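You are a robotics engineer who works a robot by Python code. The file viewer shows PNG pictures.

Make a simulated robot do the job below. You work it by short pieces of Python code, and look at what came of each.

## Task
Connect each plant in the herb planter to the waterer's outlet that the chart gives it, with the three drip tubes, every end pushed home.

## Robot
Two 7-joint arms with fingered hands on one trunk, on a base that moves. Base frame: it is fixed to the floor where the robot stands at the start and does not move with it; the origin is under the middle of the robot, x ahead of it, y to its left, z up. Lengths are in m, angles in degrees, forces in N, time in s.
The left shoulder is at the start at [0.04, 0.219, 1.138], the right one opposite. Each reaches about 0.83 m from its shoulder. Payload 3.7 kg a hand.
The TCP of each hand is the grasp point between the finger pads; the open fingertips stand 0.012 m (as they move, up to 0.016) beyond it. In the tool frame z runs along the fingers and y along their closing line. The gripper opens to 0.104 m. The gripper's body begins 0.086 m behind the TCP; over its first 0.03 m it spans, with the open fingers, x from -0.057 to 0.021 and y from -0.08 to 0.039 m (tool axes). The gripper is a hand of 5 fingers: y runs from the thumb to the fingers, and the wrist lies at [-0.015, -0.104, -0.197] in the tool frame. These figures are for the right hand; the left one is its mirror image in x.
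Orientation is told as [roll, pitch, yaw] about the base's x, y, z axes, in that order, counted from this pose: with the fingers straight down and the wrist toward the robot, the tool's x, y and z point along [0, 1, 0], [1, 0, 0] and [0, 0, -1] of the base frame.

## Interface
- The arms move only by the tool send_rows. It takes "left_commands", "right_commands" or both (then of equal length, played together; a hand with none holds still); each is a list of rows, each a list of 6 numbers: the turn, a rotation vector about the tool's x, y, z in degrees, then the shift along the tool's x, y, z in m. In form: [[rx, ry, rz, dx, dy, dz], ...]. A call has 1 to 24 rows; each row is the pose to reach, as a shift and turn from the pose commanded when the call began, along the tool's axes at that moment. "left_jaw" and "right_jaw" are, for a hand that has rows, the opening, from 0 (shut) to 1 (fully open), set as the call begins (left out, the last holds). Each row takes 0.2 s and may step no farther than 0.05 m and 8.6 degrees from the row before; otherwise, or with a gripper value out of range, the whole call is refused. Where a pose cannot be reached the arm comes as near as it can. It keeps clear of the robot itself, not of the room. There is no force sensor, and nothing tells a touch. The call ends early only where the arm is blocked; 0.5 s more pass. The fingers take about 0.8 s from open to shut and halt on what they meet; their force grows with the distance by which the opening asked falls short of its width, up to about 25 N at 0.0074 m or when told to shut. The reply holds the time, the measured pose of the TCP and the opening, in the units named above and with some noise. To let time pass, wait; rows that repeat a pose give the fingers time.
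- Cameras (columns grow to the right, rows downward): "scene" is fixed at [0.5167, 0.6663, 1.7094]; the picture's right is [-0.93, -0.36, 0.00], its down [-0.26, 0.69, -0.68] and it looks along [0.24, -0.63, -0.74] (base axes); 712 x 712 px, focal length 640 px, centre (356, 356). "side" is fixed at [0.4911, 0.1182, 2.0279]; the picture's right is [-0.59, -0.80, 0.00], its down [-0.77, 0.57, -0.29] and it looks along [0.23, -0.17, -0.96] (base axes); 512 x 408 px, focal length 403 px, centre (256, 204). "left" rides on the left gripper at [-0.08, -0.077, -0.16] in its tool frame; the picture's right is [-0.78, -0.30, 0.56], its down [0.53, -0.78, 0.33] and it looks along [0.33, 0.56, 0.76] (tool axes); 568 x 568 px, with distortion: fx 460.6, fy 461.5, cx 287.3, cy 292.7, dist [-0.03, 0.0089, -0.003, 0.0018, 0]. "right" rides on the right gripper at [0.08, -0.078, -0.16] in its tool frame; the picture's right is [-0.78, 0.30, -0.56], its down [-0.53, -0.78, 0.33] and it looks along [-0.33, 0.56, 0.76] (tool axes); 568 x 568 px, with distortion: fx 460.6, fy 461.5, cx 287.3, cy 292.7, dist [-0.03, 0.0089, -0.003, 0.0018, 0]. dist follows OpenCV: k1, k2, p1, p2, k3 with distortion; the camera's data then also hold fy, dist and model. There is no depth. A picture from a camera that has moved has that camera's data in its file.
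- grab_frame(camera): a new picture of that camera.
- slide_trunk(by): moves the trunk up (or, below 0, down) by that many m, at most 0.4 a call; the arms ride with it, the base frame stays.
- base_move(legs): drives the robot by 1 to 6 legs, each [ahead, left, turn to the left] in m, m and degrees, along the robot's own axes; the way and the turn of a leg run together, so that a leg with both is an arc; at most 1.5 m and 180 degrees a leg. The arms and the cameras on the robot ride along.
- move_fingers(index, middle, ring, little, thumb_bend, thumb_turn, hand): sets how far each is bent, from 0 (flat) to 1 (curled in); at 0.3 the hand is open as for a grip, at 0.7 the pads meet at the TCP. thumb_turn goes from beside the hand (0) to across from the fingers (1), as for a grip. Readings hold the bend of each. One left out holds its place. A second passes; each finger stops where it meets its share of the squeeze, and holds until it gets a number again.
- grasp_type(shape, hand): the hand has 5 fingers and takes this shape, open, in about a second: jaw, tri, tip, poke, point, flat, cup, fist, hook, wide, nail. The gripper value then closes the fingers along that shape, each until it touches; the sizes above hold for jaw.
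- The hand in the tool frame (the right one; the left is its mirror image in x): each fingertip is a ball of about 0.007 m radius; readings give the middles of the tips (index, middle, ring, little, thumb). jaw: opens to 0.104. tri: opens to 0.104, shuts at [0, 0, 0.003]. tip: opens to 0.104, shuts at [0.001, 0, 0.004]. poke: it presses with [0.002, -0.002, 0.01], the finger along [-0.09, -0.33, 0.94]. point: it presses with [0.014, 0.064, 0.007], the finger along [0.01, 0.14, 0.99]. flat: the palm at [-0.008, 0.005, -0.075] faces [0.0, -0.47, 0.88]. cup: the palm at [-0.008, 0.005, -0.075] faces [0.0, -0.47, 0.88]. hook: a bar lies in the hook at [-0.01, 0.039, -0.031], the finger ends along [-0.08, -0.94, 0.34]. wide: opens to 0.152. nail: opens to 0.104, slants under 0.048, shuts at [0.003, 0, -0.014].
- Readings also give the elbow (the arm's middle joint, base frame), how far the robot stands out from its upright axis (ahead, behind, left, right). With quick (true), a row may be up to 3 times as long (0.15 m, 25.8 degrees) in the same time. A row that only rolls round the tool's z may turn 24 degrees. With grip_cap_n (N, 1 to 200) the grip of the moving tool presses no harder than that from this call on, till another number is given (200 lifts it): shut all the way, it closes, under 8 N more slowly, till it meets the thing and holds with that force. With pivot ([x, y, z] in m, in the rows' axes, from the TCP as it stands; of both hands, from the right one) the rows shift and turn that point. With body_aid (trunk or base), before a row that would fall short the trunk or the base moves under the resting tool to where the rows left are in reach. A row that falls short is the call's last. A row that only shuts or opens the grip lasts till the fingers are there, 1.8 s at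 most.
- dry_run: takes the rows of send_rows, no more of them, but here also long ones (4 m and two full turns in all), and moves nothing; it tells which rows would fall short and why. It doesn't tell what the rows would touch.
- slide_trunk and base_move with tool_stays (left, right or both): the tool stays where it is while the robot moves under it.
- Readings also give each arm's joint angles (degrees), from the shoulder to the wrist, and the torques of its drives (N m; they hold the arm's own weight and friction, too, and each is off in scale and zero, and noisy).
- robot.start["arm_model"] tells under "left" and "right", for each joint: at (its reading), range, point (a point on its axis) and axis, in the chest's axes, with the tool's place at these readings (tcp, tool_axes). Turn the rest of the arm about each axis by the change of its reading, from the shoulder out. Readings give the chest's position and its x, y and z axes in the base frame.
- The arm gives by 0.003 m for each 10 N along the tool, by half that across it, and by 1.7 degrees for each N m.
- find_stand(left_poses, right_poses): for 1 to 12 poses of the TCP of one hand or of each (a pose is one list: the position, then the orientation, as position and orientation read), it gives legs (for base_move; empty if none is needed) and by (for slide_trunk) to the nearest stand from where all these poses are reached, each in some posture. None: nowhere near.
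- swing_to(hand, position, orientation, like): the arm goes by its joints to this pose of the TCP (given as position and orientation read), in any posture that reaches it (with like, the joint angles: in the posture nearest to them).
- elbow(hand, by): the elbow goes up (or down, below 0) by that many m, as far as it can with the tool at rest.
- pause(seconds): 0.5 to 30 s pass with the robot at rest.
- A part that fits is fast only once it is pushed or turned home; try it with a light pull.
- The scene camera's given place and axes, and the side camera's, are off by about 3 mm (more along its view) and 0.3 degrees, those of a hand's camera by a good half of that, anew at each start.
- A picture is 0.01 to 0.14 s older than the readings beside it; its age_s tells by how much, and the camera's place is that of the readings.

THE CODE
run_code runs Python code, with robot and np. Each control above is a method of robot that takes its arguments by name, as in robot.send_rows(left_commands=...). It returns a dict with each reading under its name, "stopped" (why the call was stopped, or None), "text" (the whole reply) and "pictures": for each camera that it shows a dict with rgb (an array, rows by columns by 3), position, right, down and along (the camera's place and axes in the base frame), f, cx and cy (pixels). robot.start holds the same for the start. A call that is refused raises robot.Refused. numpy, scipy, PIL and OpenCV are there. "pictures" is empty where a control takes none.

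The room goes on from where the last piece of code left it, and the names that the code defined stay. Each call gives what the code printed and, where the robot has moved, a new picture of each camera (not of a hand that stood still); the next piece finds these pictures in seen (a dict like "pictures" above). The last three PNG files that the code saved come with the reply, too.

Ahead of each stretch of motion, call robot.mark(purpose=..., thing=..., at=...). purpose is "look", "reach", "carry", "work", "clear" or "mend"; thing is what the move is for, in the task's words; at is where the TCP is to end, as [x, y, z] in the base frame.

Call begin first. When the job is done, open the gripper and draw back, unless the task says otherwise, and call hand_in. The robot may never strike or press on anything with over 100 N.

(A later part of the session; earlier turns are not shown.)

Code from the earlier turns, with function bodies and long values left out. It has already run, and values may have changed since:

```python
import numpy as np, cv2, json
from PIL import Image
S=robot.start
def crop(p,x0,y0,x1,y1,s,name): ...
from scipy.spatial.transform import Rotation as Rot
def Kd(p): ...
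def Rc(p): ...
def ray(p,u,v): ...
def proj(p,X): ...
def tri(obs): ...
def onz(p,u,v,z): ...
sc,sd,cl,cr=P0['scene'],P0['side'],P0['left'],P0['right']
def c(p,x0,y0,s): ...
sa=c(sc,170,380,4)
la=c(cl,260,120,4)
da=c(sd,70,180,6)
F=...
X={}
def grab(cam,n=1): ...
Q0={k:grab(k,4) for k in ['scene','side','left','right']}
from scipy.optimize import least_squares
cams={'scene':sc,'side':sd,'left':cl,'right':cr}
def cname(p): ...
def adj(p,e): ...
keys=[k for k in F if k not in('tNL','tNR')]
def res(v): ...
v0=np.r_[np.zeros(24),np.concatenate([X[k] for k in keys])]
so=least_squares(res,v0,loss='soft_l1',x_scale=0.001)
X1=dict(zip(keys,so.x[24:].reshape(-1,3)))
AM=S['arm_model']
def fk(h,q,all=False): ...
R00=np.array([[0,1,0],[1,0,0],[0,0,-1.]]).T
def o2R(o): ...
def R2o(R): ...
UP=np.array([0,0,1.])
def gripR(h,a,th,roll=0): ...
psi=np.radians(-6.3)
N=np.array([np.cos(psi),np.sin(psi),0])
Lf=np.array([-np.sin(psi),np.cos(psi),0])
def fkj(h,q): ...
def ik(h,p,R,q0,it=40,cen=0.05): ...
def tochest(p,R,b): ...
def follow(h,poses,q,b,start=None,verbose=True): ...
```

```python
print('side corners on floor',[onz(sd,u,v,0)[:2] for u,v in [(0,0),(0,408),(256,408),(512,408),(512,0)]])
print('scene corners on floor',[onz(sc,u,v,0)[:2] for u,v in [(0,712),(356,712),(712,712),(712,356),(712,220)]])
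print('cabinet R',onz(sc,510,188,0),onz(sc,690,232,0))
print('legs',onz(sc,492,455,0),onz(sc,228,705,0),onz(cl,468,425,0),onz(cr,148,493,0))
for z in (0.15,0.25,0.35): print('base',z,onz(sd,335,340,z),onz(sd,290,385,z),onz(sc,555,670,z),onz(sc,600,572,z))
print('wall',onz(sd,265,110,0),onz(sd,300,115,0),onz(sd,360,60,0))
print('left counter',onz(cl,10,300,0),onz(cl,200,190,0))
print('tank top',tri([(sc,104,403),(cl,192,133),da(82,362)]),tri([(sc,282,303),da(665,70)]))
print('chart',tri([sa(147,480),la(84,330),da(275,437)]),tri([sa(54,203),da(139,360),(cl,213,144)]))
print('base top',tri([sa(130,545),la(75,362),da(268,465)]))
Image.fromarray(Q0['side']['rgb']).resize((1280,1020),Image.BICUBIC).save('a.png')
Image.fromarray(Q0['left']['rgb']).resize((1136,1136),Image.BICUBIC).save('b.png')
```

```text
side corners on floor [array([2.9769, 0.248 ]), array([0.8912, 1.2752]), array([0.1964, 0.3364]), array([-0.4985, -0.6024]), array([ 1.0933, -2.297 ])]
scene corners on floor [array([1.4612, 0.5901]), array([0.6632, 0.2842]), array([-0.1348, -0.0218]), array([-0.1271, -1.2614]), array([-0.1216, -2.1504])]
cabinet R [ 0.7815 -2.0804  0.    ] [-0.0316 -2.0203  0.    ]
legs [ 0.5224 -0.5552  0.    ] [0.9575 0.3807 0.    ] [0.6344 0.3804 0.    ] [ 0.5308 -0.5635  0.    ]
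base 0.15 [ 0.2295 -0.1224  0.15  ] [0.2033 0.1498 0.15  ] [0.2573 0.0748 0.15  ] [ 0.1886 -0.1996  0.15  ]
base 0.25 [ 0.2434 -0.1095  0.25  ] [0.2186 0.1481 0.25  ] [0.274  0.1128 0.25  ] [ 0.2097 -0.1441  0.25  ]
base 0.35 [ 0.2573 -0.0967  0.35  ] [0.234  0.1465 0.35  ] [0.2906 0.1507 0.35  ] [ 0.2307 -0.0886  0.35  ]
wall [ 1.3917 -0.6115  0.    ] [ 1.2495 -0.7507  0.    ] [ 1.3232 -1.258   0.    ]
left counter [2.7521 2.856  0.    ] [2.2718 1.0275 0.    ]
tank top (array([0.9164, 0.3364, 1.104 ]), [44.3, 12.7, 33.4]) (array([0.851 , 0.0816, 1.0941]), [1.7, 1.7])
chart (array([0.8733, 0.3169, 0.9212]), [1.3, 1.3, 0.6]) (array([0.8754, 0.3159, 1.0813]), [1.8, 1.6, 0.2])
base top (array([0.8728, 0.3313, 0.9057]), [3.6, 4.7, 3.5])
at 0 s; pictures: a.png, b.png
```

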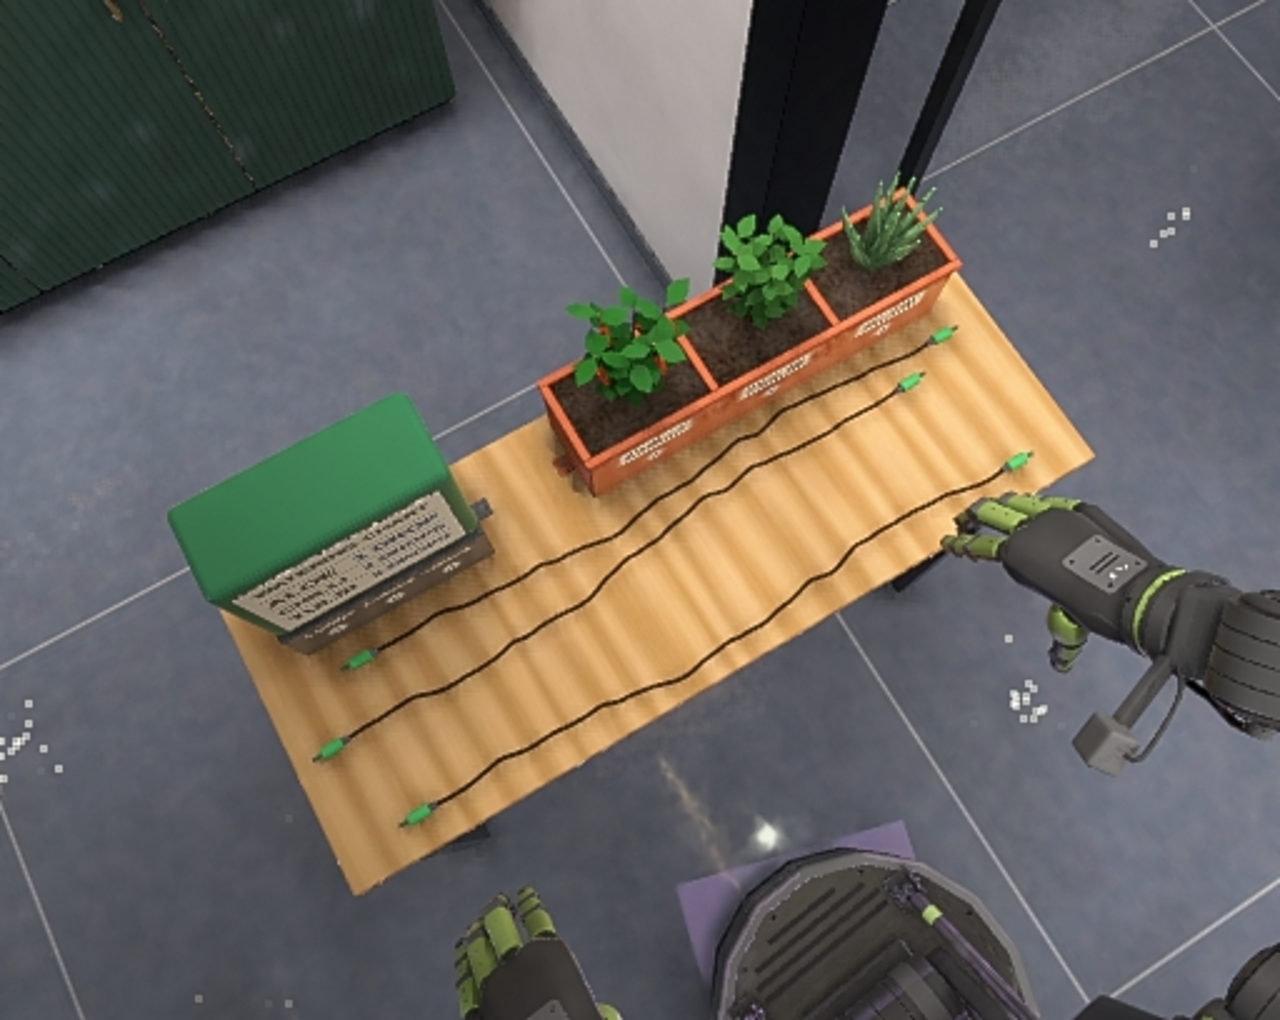

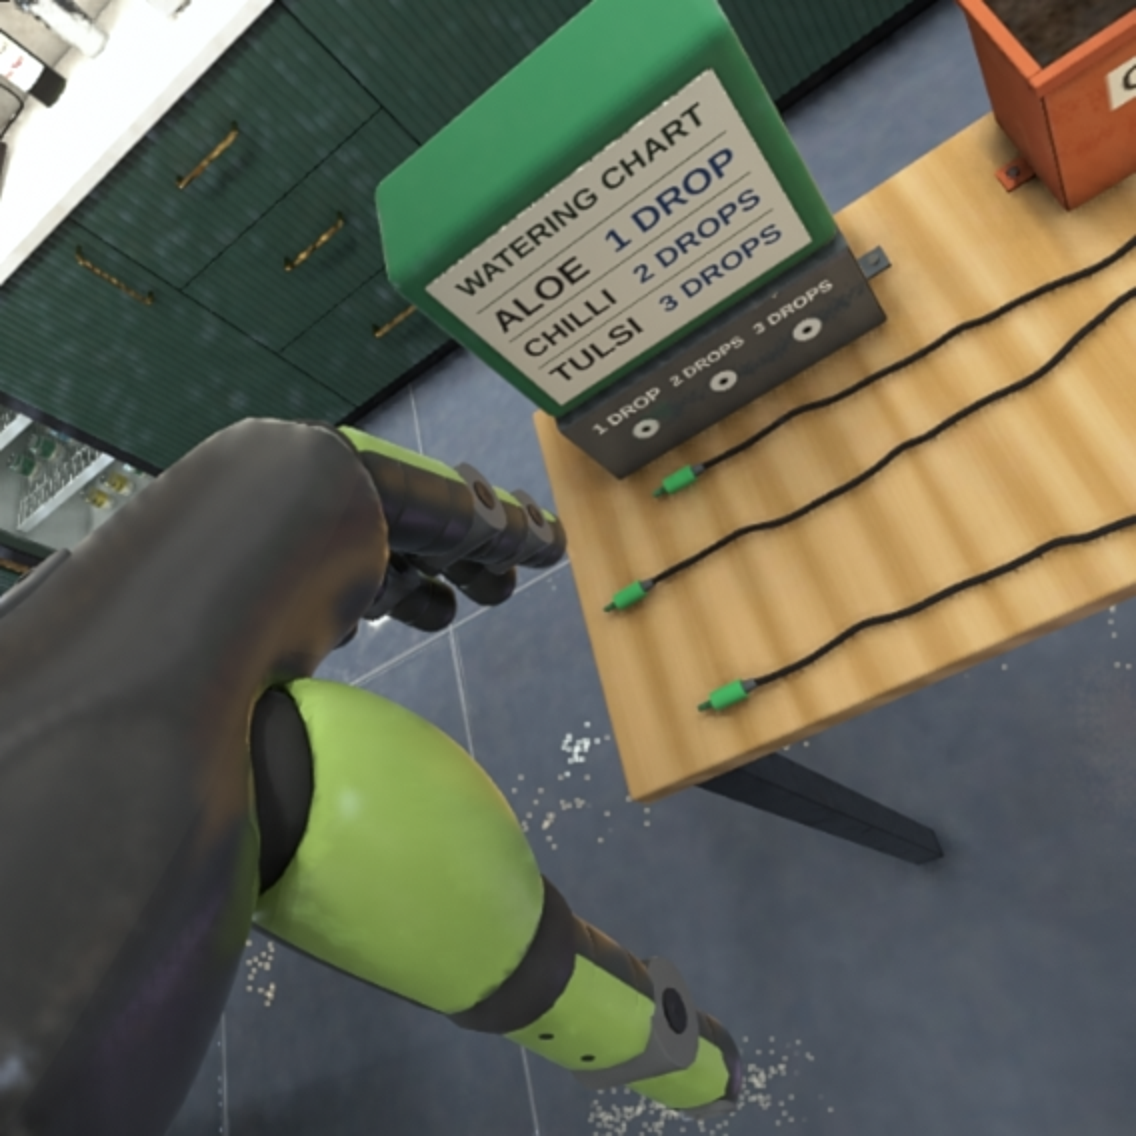

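```python
def show(r,hs=('right','left')):
    print('t',r['t'],'stopped',r['stopped'],'base',r['robot x, y, heading'],'chest',r['chest position'])
    for h in hs:
        if h+'_position' in r:
            print(h,r[h+'_position'],r[h+'_orientation'],'w',r[h+'_grip_width'],r[h+'_shape'],'q',r[h+'_joint angles'])
            print('   tips',r[h+'_fingertips'],'bend',r[h+'_bend']); print('   tq',r[h+'_joint torques'])
robot.mark(purpose='reach',thing='waterer end of the rear drip tube',at=[0.828,0.283,0.815])
r=robot.grasp_type(shape='tip',hand='right'); show(r)
r=robot.base_move(legs=[[0.22,0.42,0]]); show(r); last=r
print(r['text'])
```

```text
t 0.9 stopped None base [-0.0026, 0.0005, -0.0] chest [0.0009, 0.0001, 1.1372]
right [0.4487, -0.2021, 1.2695] [-0.1, 0.1, 0.0] w 0.1032 tip q [143.5, 43.9, -98.6, 93.3, -78.0, 92.3, -131.2]
   tips [[0.0017, 0.0581, 0.0029], [-0.0091, -0.0032, -0.0425], [-0.0251, -0.0086, -0.05], [-0.0364, -0.01, -0.0552], [0.0, -0.0594, 0.0017]] bend [0.31, 0.9, 0.92, 0.92, 0.3, 0.97]
   tq [9.85, -4.38, 4.88, -3.85, -0.7, -0.46, -0.02]
left [0.432, 0.2217, 1.2668] [-0.1, 0.1, -0.1] w 0.1036 jaw q [123.8, 46.4, -68.9, 96.9, 90.1, -109.0, 50.2]
   tips [[-0.0058, 0.0582, 0.003], [0.0114, 0.0588, 0.004], [0.0285, 0.0597, -0.0004], [0.0423, 0.0567, -0.0195], [0.0008, -0.0592, 0.0017]] bend [0.3, 0.3, 0.3, 0.3, 0.3, 0.97]
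   tq [11.57, -3.32, 3.94, -2.52, -0.6, 0.59, 0.09]
t 3.5 stopped None base [0.2232, 0.4042, 0.7] chest [0.2225, 0.4075, 1.1368]
right [0.6691, 0.2102, 1.2698] [-0.2, 0.1, 0.8] w 0.1039 tip q [143.7, 44.2, -98.5, 93.6, -77.9, 92.5, -131.2]
   tips [[-0.0006, 0.0574, 0.0021], [-0.0084, -0.0042, -0.0465], [-0.0254, -0.0071, -0.0547], [-0.0355, -0.0084, -0.0612], [-0.0001, -0.0599, 0.0009]] bend [0.3, 0.93, 0.95, 0.96, 0.3, 0.97]
   tq [10.02, -3.05, 4.84, -3.58, -0.72, -0.4, -0.01]
left [0.6474, 0.6336, 1.2648] [-0.4, 0.2, 0.8] w 0.1036 jaw q [124.0, 46.3, -68.8, 97.1, 90.3, -109.2, 50.6]
   tips [[-0.0058, 0.0582, 0.003], [0.0114, 0.0588, 0.004], [0.0285, 0.0597, -0.0004], [0.0423, 0.0567, -0.0195], [0.0008, -0.0592, 0.0017]] bend [0.3, 0.3, 0.3, 0.3, 0.3, 0.97]
   tq [12.16, -4.18, 3.85, -2.03, -0.56, 0.57, 0.08]
t: 3.5
left_position: [0.6474, 0.6336, 1.2648]
left_orientation: [-0.4, 0.2, 0.8]
left_grip_width: 0.1036
left_shape: jaw
left_bend: [0.3, 0.3, 0.3, 0.3, 0.3, 0.97]
left_fingertips: [[-0.0058, 0.0582, 0.003], [0.0114, 0.0588, 0.004], [0.0285, 0.0597, -0.0004], [0.0423, 0.0567, -0.0195], [0.0008, -0.0592, 0.0017]]
left_joint angles: [124.0, 46.3, -68.8, 97.1, 90.3, -109.2, 50.6]
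left_joint torques: [12.16, -4.18, 3.85, -2.03, -0.56, 0.57, 0.08]
left_elbow: [0.4398, 0.8425, 1.2748]
right_position: [0.6691, 0.2102, 1.2698]
right_orientation: [-0.2, 0.1, 0.8]
right_grip_width: 0.1039
right_shape: tip
right_bend: [0.3, 0.93, 0.95, 0.96, 0.3, 0.97]
right_fingertips: [[-0.0006, 0.0574, 0.0021], [-0.0084, -0.0042, -0.0465], [-0.0254, -0.0071, -0.0547], [-0.0355, -0.0084, -0.0612], [-0.0001, -0.0599, 0.0009]]
right_joint angles: [143.7, 44.2, -98.5, 93.6, -77.9, 92.5, -131.2]
right_joint torques: [10.02, -3.05, 4.84, -3.58, -0.72, -0.4, -0.01]
right_elbow: [0.4097, -0.0198, 1.3282]
trunk travel left (down, up): [-0.375, 0.096]
robot x, y, heading: [0.2232, 0.4042, 0.7]
stands out: [0.516, 0.359, 0.515, 0.492]
chest position: [0.2225, 0.4075, 1.1368]
chest axes: [[0.9999, 0.0138, -0.0032], [-0.0138, 0.9999, -0.0035], [0.0032, 0.0036, 1.0]]
at 4 s; pictures: scene, right, left, side
```

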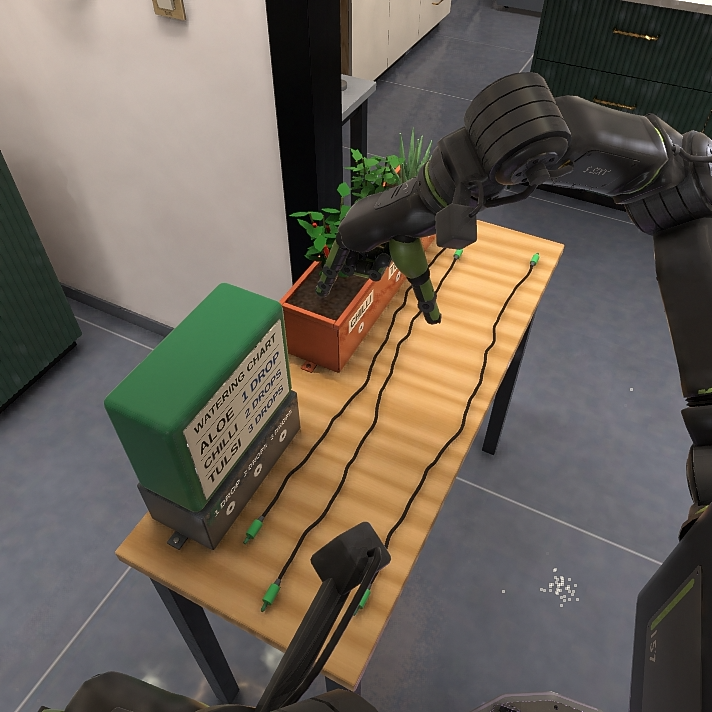

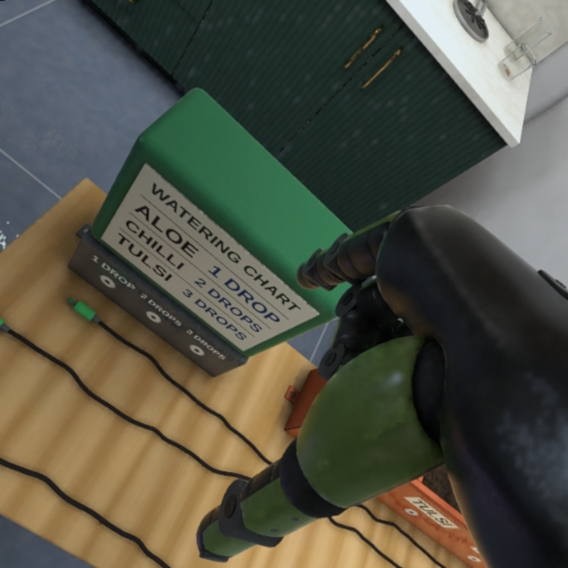

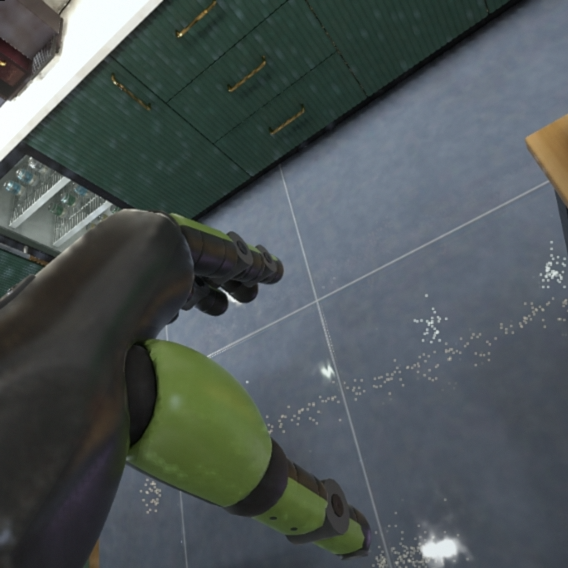

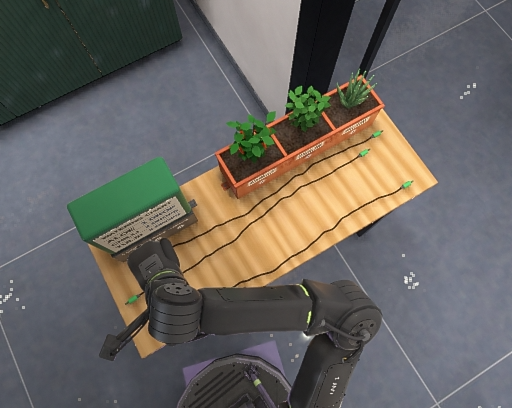

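```python
from scipy.ndimage import gaussian_filter
from scipy.special import erf
from PIL import ImageDraw
Q1={k:grab(k,3) for k in ['scene','side','right']}
def pose(r,h): return np.array(r[h+'_position']),o2R(r[h+'_orientation'])
def draw(p,pts,box,s,name,lines=()):
    x0,y0,x1,y1=[int(round(b)) for b in box]
    im=Image.fromarray(p['rgb']).crop((x0,y0,x1,y1)).resize((int((x1-x0)*s),int((y1-y0)*s)),Image.BICUBIC);d=ImageDraw.Draw(im)
    for Xp in pts:
        u,v=(proj(p,Xp)[0]-[x0,y0])*s; d.ellipse((u-2.5,v-2.5,u+2.5,v+2.5),fill=(255,0,0))
    for l in lines:
        uv=(proj(p,l)-[x0,y0])*s; d.line([tuple(a) for a in uv],fill=(0,255,255))
    if name: im.save(name)
    return im
p,R=pose(last,'right')
tips=[p+R@np.array(t) for t in last['right_fingertips']]
grid=[[p+R@np.array([-0.01,y,z]) for y in (-0.04,0.04)] for z in (0,-0.02,-0.04,-0.06,-0.08)]+[[p+R@np.array([-0.01,y,z]) for z in (0,-0.1)] for y in (0,0.02,0.04)]
b=dict(Q1['scene']);b['rgb']=(255*(b['rgb']/255.)**0.55).astype(np.uint8)
draw(b,tips,(300,170,470,340),6,'a.png',grid)
draw(Q1['right'],[X1[k] for k in ['o1','o2','o3','AL','ALtip','ALback','wFL','wFR']]+tips,(0,200,360,568),3,'b.png')
```

```text
at 4 s; pictures: a.png, b.png
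```

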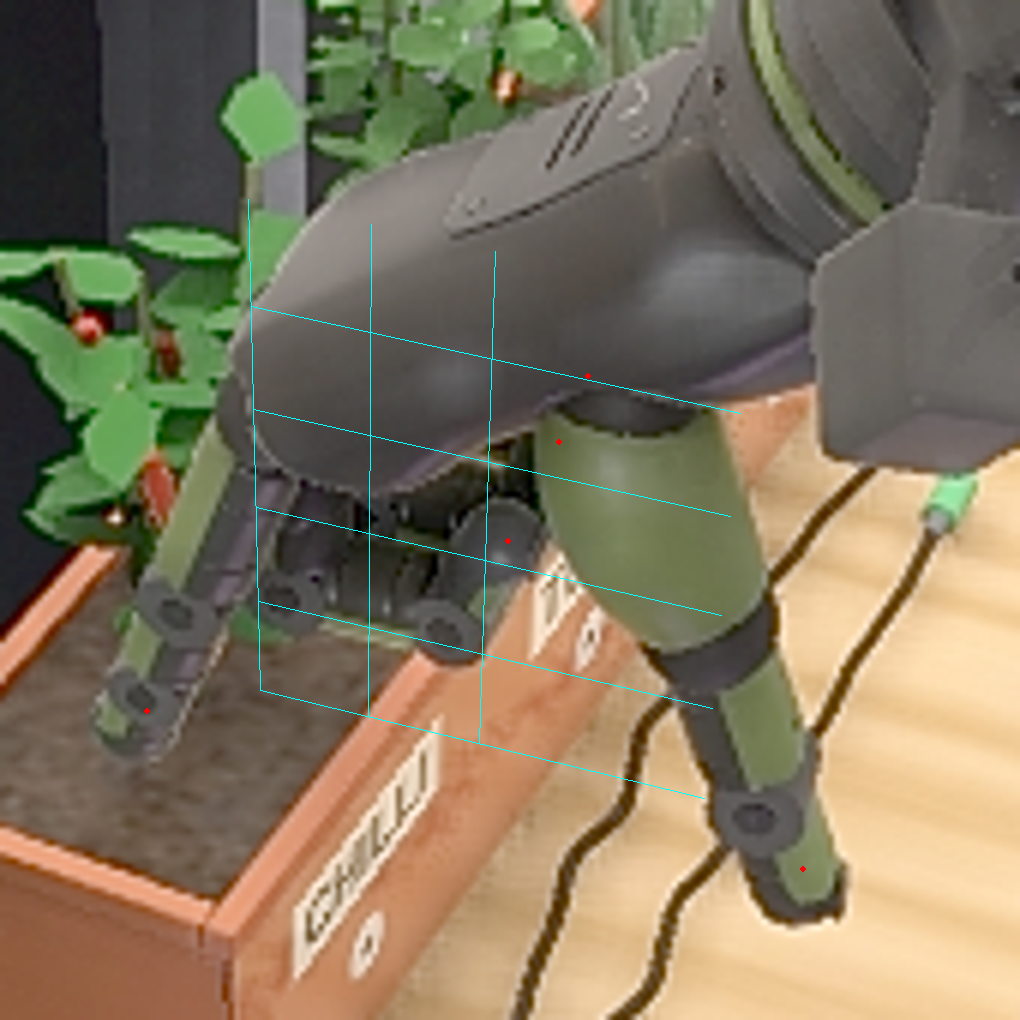

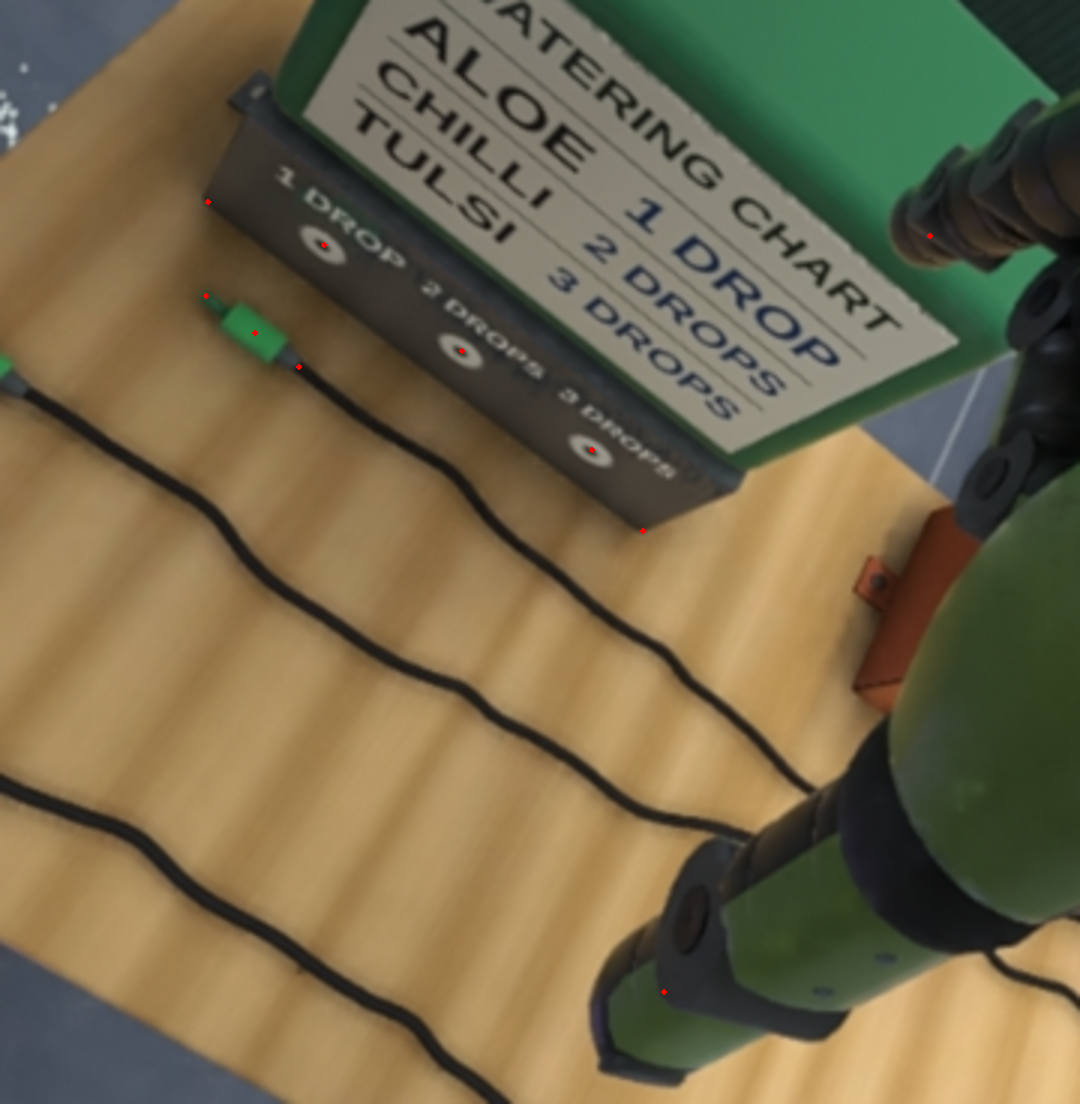

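```python
from scipy.interpolate import PchipInterpolator
CMD={h:pose(last,h) for h in ('left','right')}
LOG=[]
def mkrows(h,wps,step=0.03,ang=7.0,n=None,ease=True):
    p0,R0=CMD[h]
    V=[np.zeros(6)]+[np.r_[np.degrees(Rot.from_matrix(R0.T@R).as_rotvec()),R0.T@(np.array(p)-p0)] for p,R in wps]
    V=np.array(V);d=np.diff(V,axis=0)
    seg=np.maximum(np.maximum(np.linalg.norm(d[:,:3],axis=1)/ang,np.linalg.norm(d[:,3:],axis=1)/step),1e-3)
    s=np.r_[0,np.cumsum(seg)]
    f=PchipInterpolator(s,V) if len(V)>2 else (lambda t:np.outer(t/s[-1],V[1]))
    m=n or max(1,int(np.ceil(s[-1]*1.15+ (1 if s[-1]>1.5 else 0))))
    m=min(m,24)
    w=np.ones(m)
    if ease and m>=4: w[0]=0.55;w[-1]=0.45
    t=np.cumsum(w)/w.sum()*s[-1]
    return f(t)
def send(rows,jaw=None,**kw):
    global last
    a={}
    for h,rw in rows.items():
        a[h+'_commands']=[[float(x) for x in q] for q in rw]
        if jaw and jaw.get(h) is not None:a[h+'_jaw']=float(jaw[h])
    r=robot.send_rows(**a,**kw);last=r
    for h,rw in rows.items():
        p0,R0=CMD[h];q=np.array(rw[-1],float)
        CMD[h]=(p0+R0@q[3:],R0@Rot.from_rotvec(np.radians(q[:3])).as_matrix())
        p,R=pose(r,h)
        print(h,'n',len(rw),'t',r['t'],'stopped',r['stopped'],'pos',p,'dev mm',((p-CMD[h][0])*1000).round(1),'deg',np.degrees(Rot.from_matrix(R@CMD[h][1].T).as_rotvec()).round(2),'w',r[h+'_grip_width'])
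        print('   q',r[h+'_joint angles'],'tq',r[h+'_joint torques'],'tips',r[h+'_fingertips'][0],r[h+'_fingertips'][4],'chest',r['chest position'])
    return r
def go(h,wps,jaw=None,step=0.03,ang=7.0,n=None,check=False,**kw):
    rows=mkrows(h,wps,step,ang,n)
    if check:
        d=robot.dry_run(**{h+'_commands':rows.tolist()});print(d['text']);return
    return send({h:rows},{h:jaw},**kw)
def yawv(v,deg): return Rot.from_euler('z',deg,degrees=True).apply(v)
aA=yawv([0,1,0],-9.5)
RA=gripR('right',aA,33,-4)
print(RA,R2o(RA),'wrist',RA@np.array([-0.015,-0.104,-0.197]),gripR('right',aA,33,0)@np.array([-0.015,-0.104,-0.197]))
p1=X1['AL']-0.035*N-0.03*Lf+0.09*UP
go('right',[(p1,RA)],check=True,step=0.04)
```

```text
[[ 0.1009  0.9839  0.1476]
 [ 0.8334 -0.1646  0.5275]
 [ 0.5433  0.0698 -0.8366]] [33.  -4.  -9.5] wrist [-0.1329 -0.0993  0.1494] [-0.1224 -0.1011  0.157 ]
every row is in reach
right fingertips at the last pose, as now bent (base frame): [[0.846, 0.247, 0.907], [0.777, 0.223, 0.939], [0.771, 0.206, 0.937], [0.768, 0.194, 0.936], [0.73, 0.266, 0.899]]
at 4 s; pictures: scene, side
```

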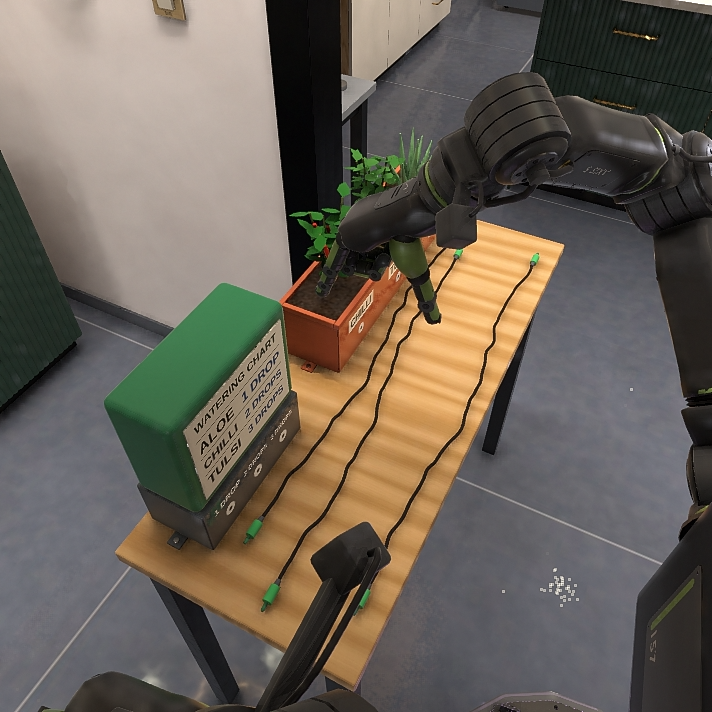

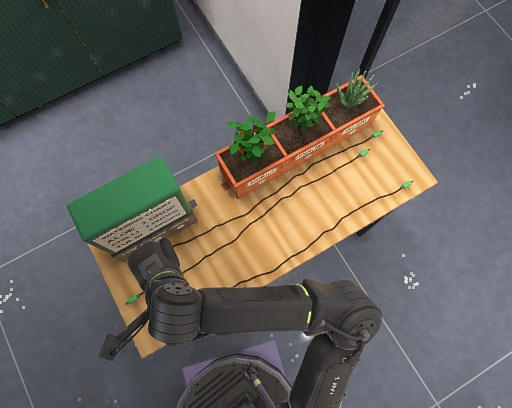

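```python
r=go('right',[(p1,RA)],jaw=0.45,step=0.04)
Q2={k:grab(k,3) for k in ['scene','side','right']}
print(r['right_elbow'],r['right_fingertips'])
p,R=pose(last,'right')
tips=[p+R@np.array(t) for t in last['right_fingertips']]
draw(Q2['right'],[X1[k] for k in ['o1','o2','o3','AL','ALtip','ALback','BL','BLtip','BLback','wFL','wFR']]+tips,(0,0,568,568),2,'b.png')
```

```text
right n 13 t 7.2 stopped None pos [0.7888 0.253  0.9055] dev mm [-1.  -4.1  2. ] deg [ 0.  -0.   0.2] w 0.0465
   q [92.4, 53.7, -108.6, 105.3, -135.3, 33.2, -80.2] tq [13.28, -0.45, 7.12, -0.22, -0.52, -0.4, 0.02] tips [-0.0001, 0.0295, 0.0042] [-0.0001, -0.0306, 0.003] chest [0.2201, 0.4028, 1.1379]
[0.4694, -0.0575, 1.1412] [[-0.0001, 0.0295, 0.0042], [-0.0084, -0.0042, -0.0465], [-0.0254, -0.0071, -0.0547], [-0.0363, -0.0073, -0.0622], [-0.0001, -0.0306, 0.003]]
at 7 s; pictures: scene, right, side, b.png
```

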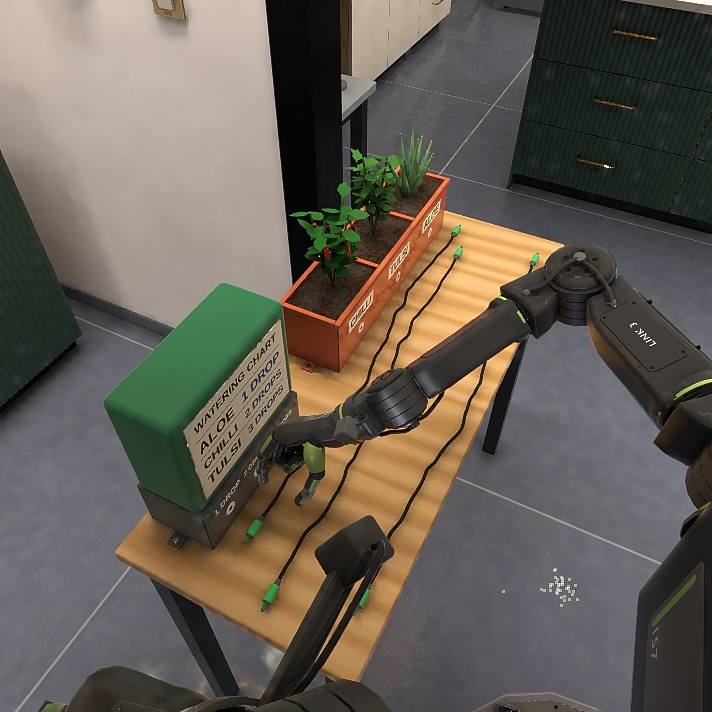

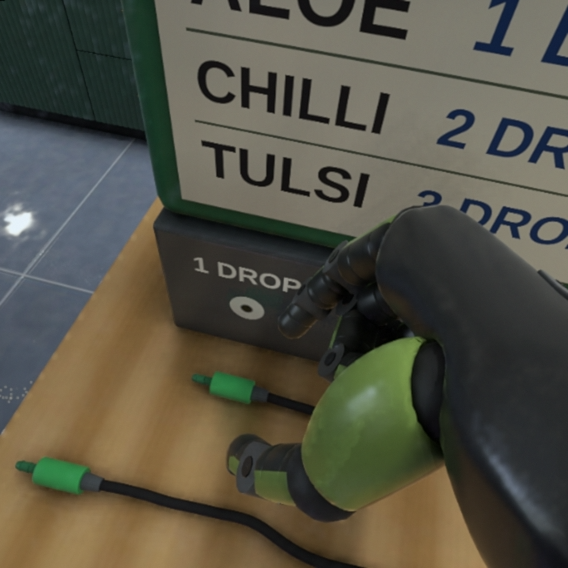

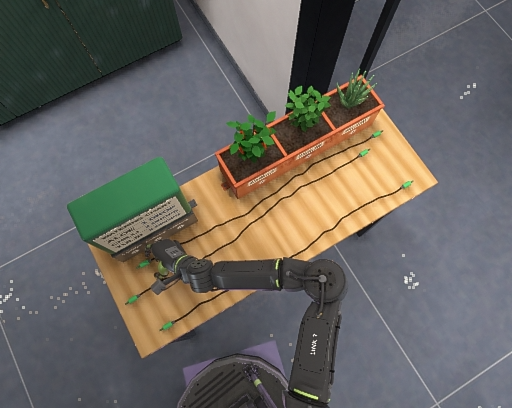

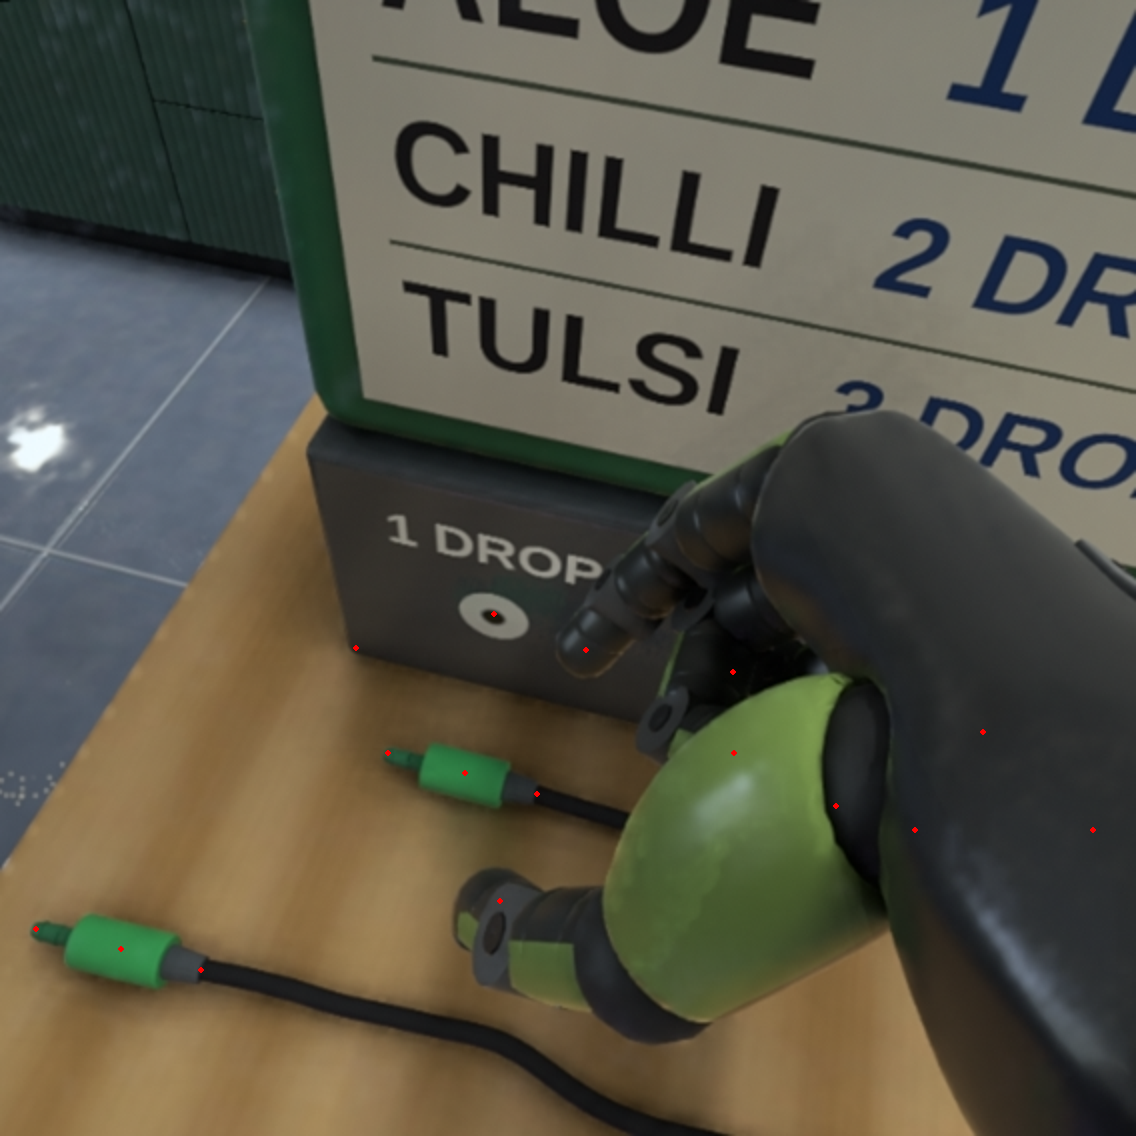

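```python
CMD['right']=pose(last,'right')
print(Q1['right']['position'],Q1['right']['spread'],Q2['right']['position'],Q2['right']['spread'])
def rays(p,uu,vv):
    K,d=Kd(p)
    n=cv2.undistortPoints(np.c_[uu.ravel(),vv.ravel()].astype(float)[:,None,:],K,d)[:,0]
    r=np.c_[n,np.ones(len(n))]@Rc(p);return r/np.linalg.norm(r,axis=1)[:,None]
def ring(p,X0,mask=None,fixR=None,dbg=False):
    c0=proj(p,X0)[0];t=np.linspace(0,2*np.pi,40)
    rim=proj(p,X0+0.0145*(np.outer(np.cos(t),Lf)+np.outer(np.sin(t),UP)))
    x0,y0=np.floor(rim.min(0)-2).astype(int);x1,y1=np.ceil(rim.max(0)+2).astype(int)
    I=p['rgb'][y0:y1,x0:x1].astype(float);I=I[...,1:].mean(2)
    ss=3;uu,vv=np.meshgrid(x0+(np.arange((x1-x0)*ss)+.5)/ss,y0+(np.arange((y1-y0)*ss)+.5)/ss)
    r=rays(p,uu,vv);o=p['position'];Pt=o+r*(((X0-o)@N)/(r@N))[:,None]-X0
    a=(Pt@Lf).reshape(uu.shape);b=(Pt@UP).reshape(uu.shape)
    e=np.hypot(*np.gradient(a)).mean()*0.5+np.hypot(*np.gradient(b)).mean()*0.2
    dn=lambda M:M.reshape(y1-y0,ss,x1-x0,ss).mean((1,3))
    cen=np.zeros(2)
    for rep in range(2):
        W=dn(np.hypot(a-cen[0],b-cen[1]))<0.0145
        if mask is not None: W&=mask[y0:y1,x0:x1]
        def f(v,ret=False):
            rr=np.hypot(a-v[0],b-v[1]);Rr,rh=(v[2],v[3]) if fixR is None else fixR
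            A=dn(gaussian_filter(0.5+0.5*np.tanh((Rr-rr)/e),abs(v[4])*ss));B=dn(gaussian_filter(0.5+0.5*np.tanh((rh-rr)/e),abs(v[4])*ss))
            D=np.c_[np.ones(W.sum()),A[W],B[W]];k=np.linalg.lstsq(D,I[W],rcond=None)[0]
            return D@k-I[W]
        s=least_squares(f,[cen[0],cen[1],0.0105,0.003,0.7],x_scale=[1e-3]*4+[.3],loss='soft_l1',f_scale=8,diff_step=None)
        cen=s.x[:2]
    Xn=X0+cen[0]*Lf+cen[1]*UP
    if dbg:print('   ring',(s.x[:4]*1000).round(2),round(s.x[4],2),'rms',np.sqrt(np.mean(s.fun**2)).round(1))
    return proj(p,Xn)[0]
VIEWS={'scene':('scene',Q0['scene']),'side':('side',Q0['side']),'l0':('left',Q0['left']),'r0':('right',Q0['right']),'r1':('right',Q1['right']),'r2':('right',Q2['right'])}
OBS=[]
for vn,ks in [('scene',['o1','o2','o3','chilli','tulsi','aloe']),('side',['o1','o2','o3','chilli','tulsi','aloe']),('l0',['o1','o2','o3']),('r0',['o3','chilli','tulsi','aloe']),('r1',['o1','o2','o3']),('r2',['o1'])]:
    for k in ks:
        p=VIEWS[vn][1];uv=ring(p,X1[k],dbg=True);print(vn,k,uv,uv-proj(p,X1[k])[0]);OBS.append((vn,k,uv))
crop(Q2['right'],180,280,320,420,7,'a.png')
crop(Q2['right'],5,440,135,510,8,'b.png')
```

```text
[0.5914 0.29   1.4313] [0. 0. 0.] [0.6975 0.2484 1.0784] [0. 0. 0.]
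   ring [ 3.29 -2.47 11.04  3.76] -0.02 rms 13.2
scene o1 [230.7973 508.0214] [-1.0226  2.5697]
   ring [ 3.52 -2.51 10.87  3.79] -0.03 rms 14.1
scene o2 [258.1295 470.2198] [-1.0526  2.5767]
   ring [ 3.69 -2.6  10.93  3.78] 0.03 rms 13.5
scene o3 [283.1003 435.6697] [-1.0492  2.5609]
   ring [ 6.38 -1.23 11.18  3.03] -0.01 rms 13.8
scene chilli [361.1975 327.5054] [-1.5176  2.5535]
   ring [ 8.22 -0.82 11.58  2.8 ] 0.0 rms 13.9
scene tulsi [398.2185 276.4031] [-1.6826  2.6083]
   ring [ 9.79 -0.44 11.28  4.52] -0.03 rms 17.0
scene aloe [429.8911 232.4419] [-1.7246  2.5273]
   ring [ 0.77  8.81 11.33  4.89] -0.01 rms 8.4
side o1 [135.2513 251.6796] [-1.0962 -0.3841]
   ring [ 2.29 11.6  13.62 -4.1 ] -0.05 rms 9.5
side o2 [157.5605 239.1047] [-1.6054 -0.4084]
   ring [ 1.42  8.95 10.84  4.77] -0.01 rms 13.5
side o3 [180.58   226.7377] [-0.9576 -0.4582]
   ring [ 4.71 11.43 10.94  3.  ] -0.03 rms 12.4
side chilli [262.1499 181.7843] [-1.2564 -0.5262]
   ring [  6.13  12.44  11.18 -10.96] -0.0 rms 8.6
side tulsi [308.4939 156.3267] [-1.1476 -0.6687]
   ring [ 7.92 13.12  8.14  6.14] -0.04 rms 14.0
side aloe [352.9643 131.8102] [-1.1014 -0.7392]
   ring [ 0.5   0.49 11.18  3.45] 0.54 rms 5.0
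l0 o1 [323.0641 214.4166] [-0.3975  0.0179]
   ring [ 0.56  0.79 11.13  3.55] 0.5 rms 5.1
l0 o2 [361.7782 190.5337] [-0.5148 -0.0599]
   ring [ 0.6   0.78 11.25  3.49] 0.54 rms 4.3
l0 o3 [403.6152 164.8615] [-0.5336 -0.0607]
Traceback (most recent call last):
  File "code12", line 36, in <module>
    p=VIEWS[vn][1];uv=ring(p,X1[k],dbg=True);print(vn,k,uv,uv-proj(p,X1[k])[0]);OBS.append((vn,k,uv))
                      ~~~~^^^^^^^^^^^^^^^^^^
  File "code12", line 27, in ring
    s=least_squares(f,[cen[0],cen[1],0.0105,0.003,0.7],x_scale=[1e-3]*4+[.3],loss='soft_l1',f_scale=8,diff_step=None)
  File "code12", line 25, in f
    D=np.c_[np.ones(W.sum()),A[W],B[W]];k=np.linalg.lstsq(D,I[W],rcond=None)[0]
                                                            ~^^^
IndexError: boolean index did not match indexed array along axis 1; size of axis is 0 but size of corresponding boolean axis is 24
at 7 s; pictures: none, as the robot has not moved
```

```python
OBS=[]
for vn,ks in [('scene',['o1','o2','o3','chilli','tulsi','aloe']),('side',['o1','o2','o3','chilli','tulsi','aloe']),('l0',['o1','o2','o3']),('r0',['chilli','tulsi','aloe']),('r1',['o1','o2','o3']),('r2',['o1'])]:
    for k in ks:
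        p=VIEWS[vn][1];uv=ring(p,X1[k],dbg=vn[0]=='r',fixR=(0.011,0.0035) if vn[0]=='s' else None);print(vn,k,uv,uv-proj(p,X1[k])[0]);OBS.append((vn,k,uv))
crop(Q2['right'],180,280,320,420,7,'a.png')
crop(Q2['right'],5,440,135,510,8,'b.png')
```

```text
scene o1 [230.7961 508.0122] [-1.0239  2.5605]
scene o2 [258.1298 470.227 ] [-1.0522  2.584 ]
scene o3 [283.0965 435.6634] [-1.053   2.5547]
scene chilli [361.2029 327.5006] [-1.5122  2.5488]
scene tulsi [398.2426 276.3936] [-1.6585  2.5988]
scene aloe [429.9342 232.3468] [-1.6815  2.4322]
side o1 [135.2611 251.6663] [-1.0864 -0.3974]
side o2 [148.0303 240.6789] [-11.1356   1.1657]
side o3 [180.6553 226.7978] [-0.8824 -0.3981]
side chilli [262.1472 181.7913] [-1.2591 -0.5192]
side tulsi [308.4867 156.3565] [-1.1548 -0.639 ]
side aloe [351.5745 127.9383] [-2.4913 -4.6111]
l0 o1 [323.0641 214.4166] [-0.3975  0.0179]
l0 o2 [361.7782 190.5337] [-0.5148 -0.0599]
l0 o3 [403.6152 164.8615] [-0.5336 -0.0607]
   ring [-0.83 -1.86 11.3   3.46] 0.7 rms 3.7
r0 chilli [176.3981 202.1045] [-0.018   0.9559]
   ring [-1.14 -1.61 11.38  3.45] 0.66 rms 4.9
r0 tulsi [260.1435 272.2971] [0.0215 0.8069]
   ring [-1.63 -2.04 11.37  3.5 ] 0.61 rms 3.8
r0 aloe [334.3348 334.3749] [-0.0809  0.8684]
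   ring [ 0.33 -1.38 11.23  3.73] 0.59 rms 4.9
r1 o1 [107.6191 281.7791] [-0.4827  0.2016]
   ring [ 0.19 -1.4  11.12  3.78] 0.6 rms 4.8
r1 o2 [153.6221 317.1614] [-0.4592  0.2131]
   ring [-0.04 -1.52 11.2   3.8 ] 0.59 rms 4.5
r1 o3 [196.9597 350.3382] [-0.4203  0.272 ]
   ring [ 0.1  -1.41 11.14  3.62] 0.59 rms 5.0
r2 o1 [246.9109 308.363 ] [-0.1472  1.3266]
at 7 s; pictures: a.png, b.png
```

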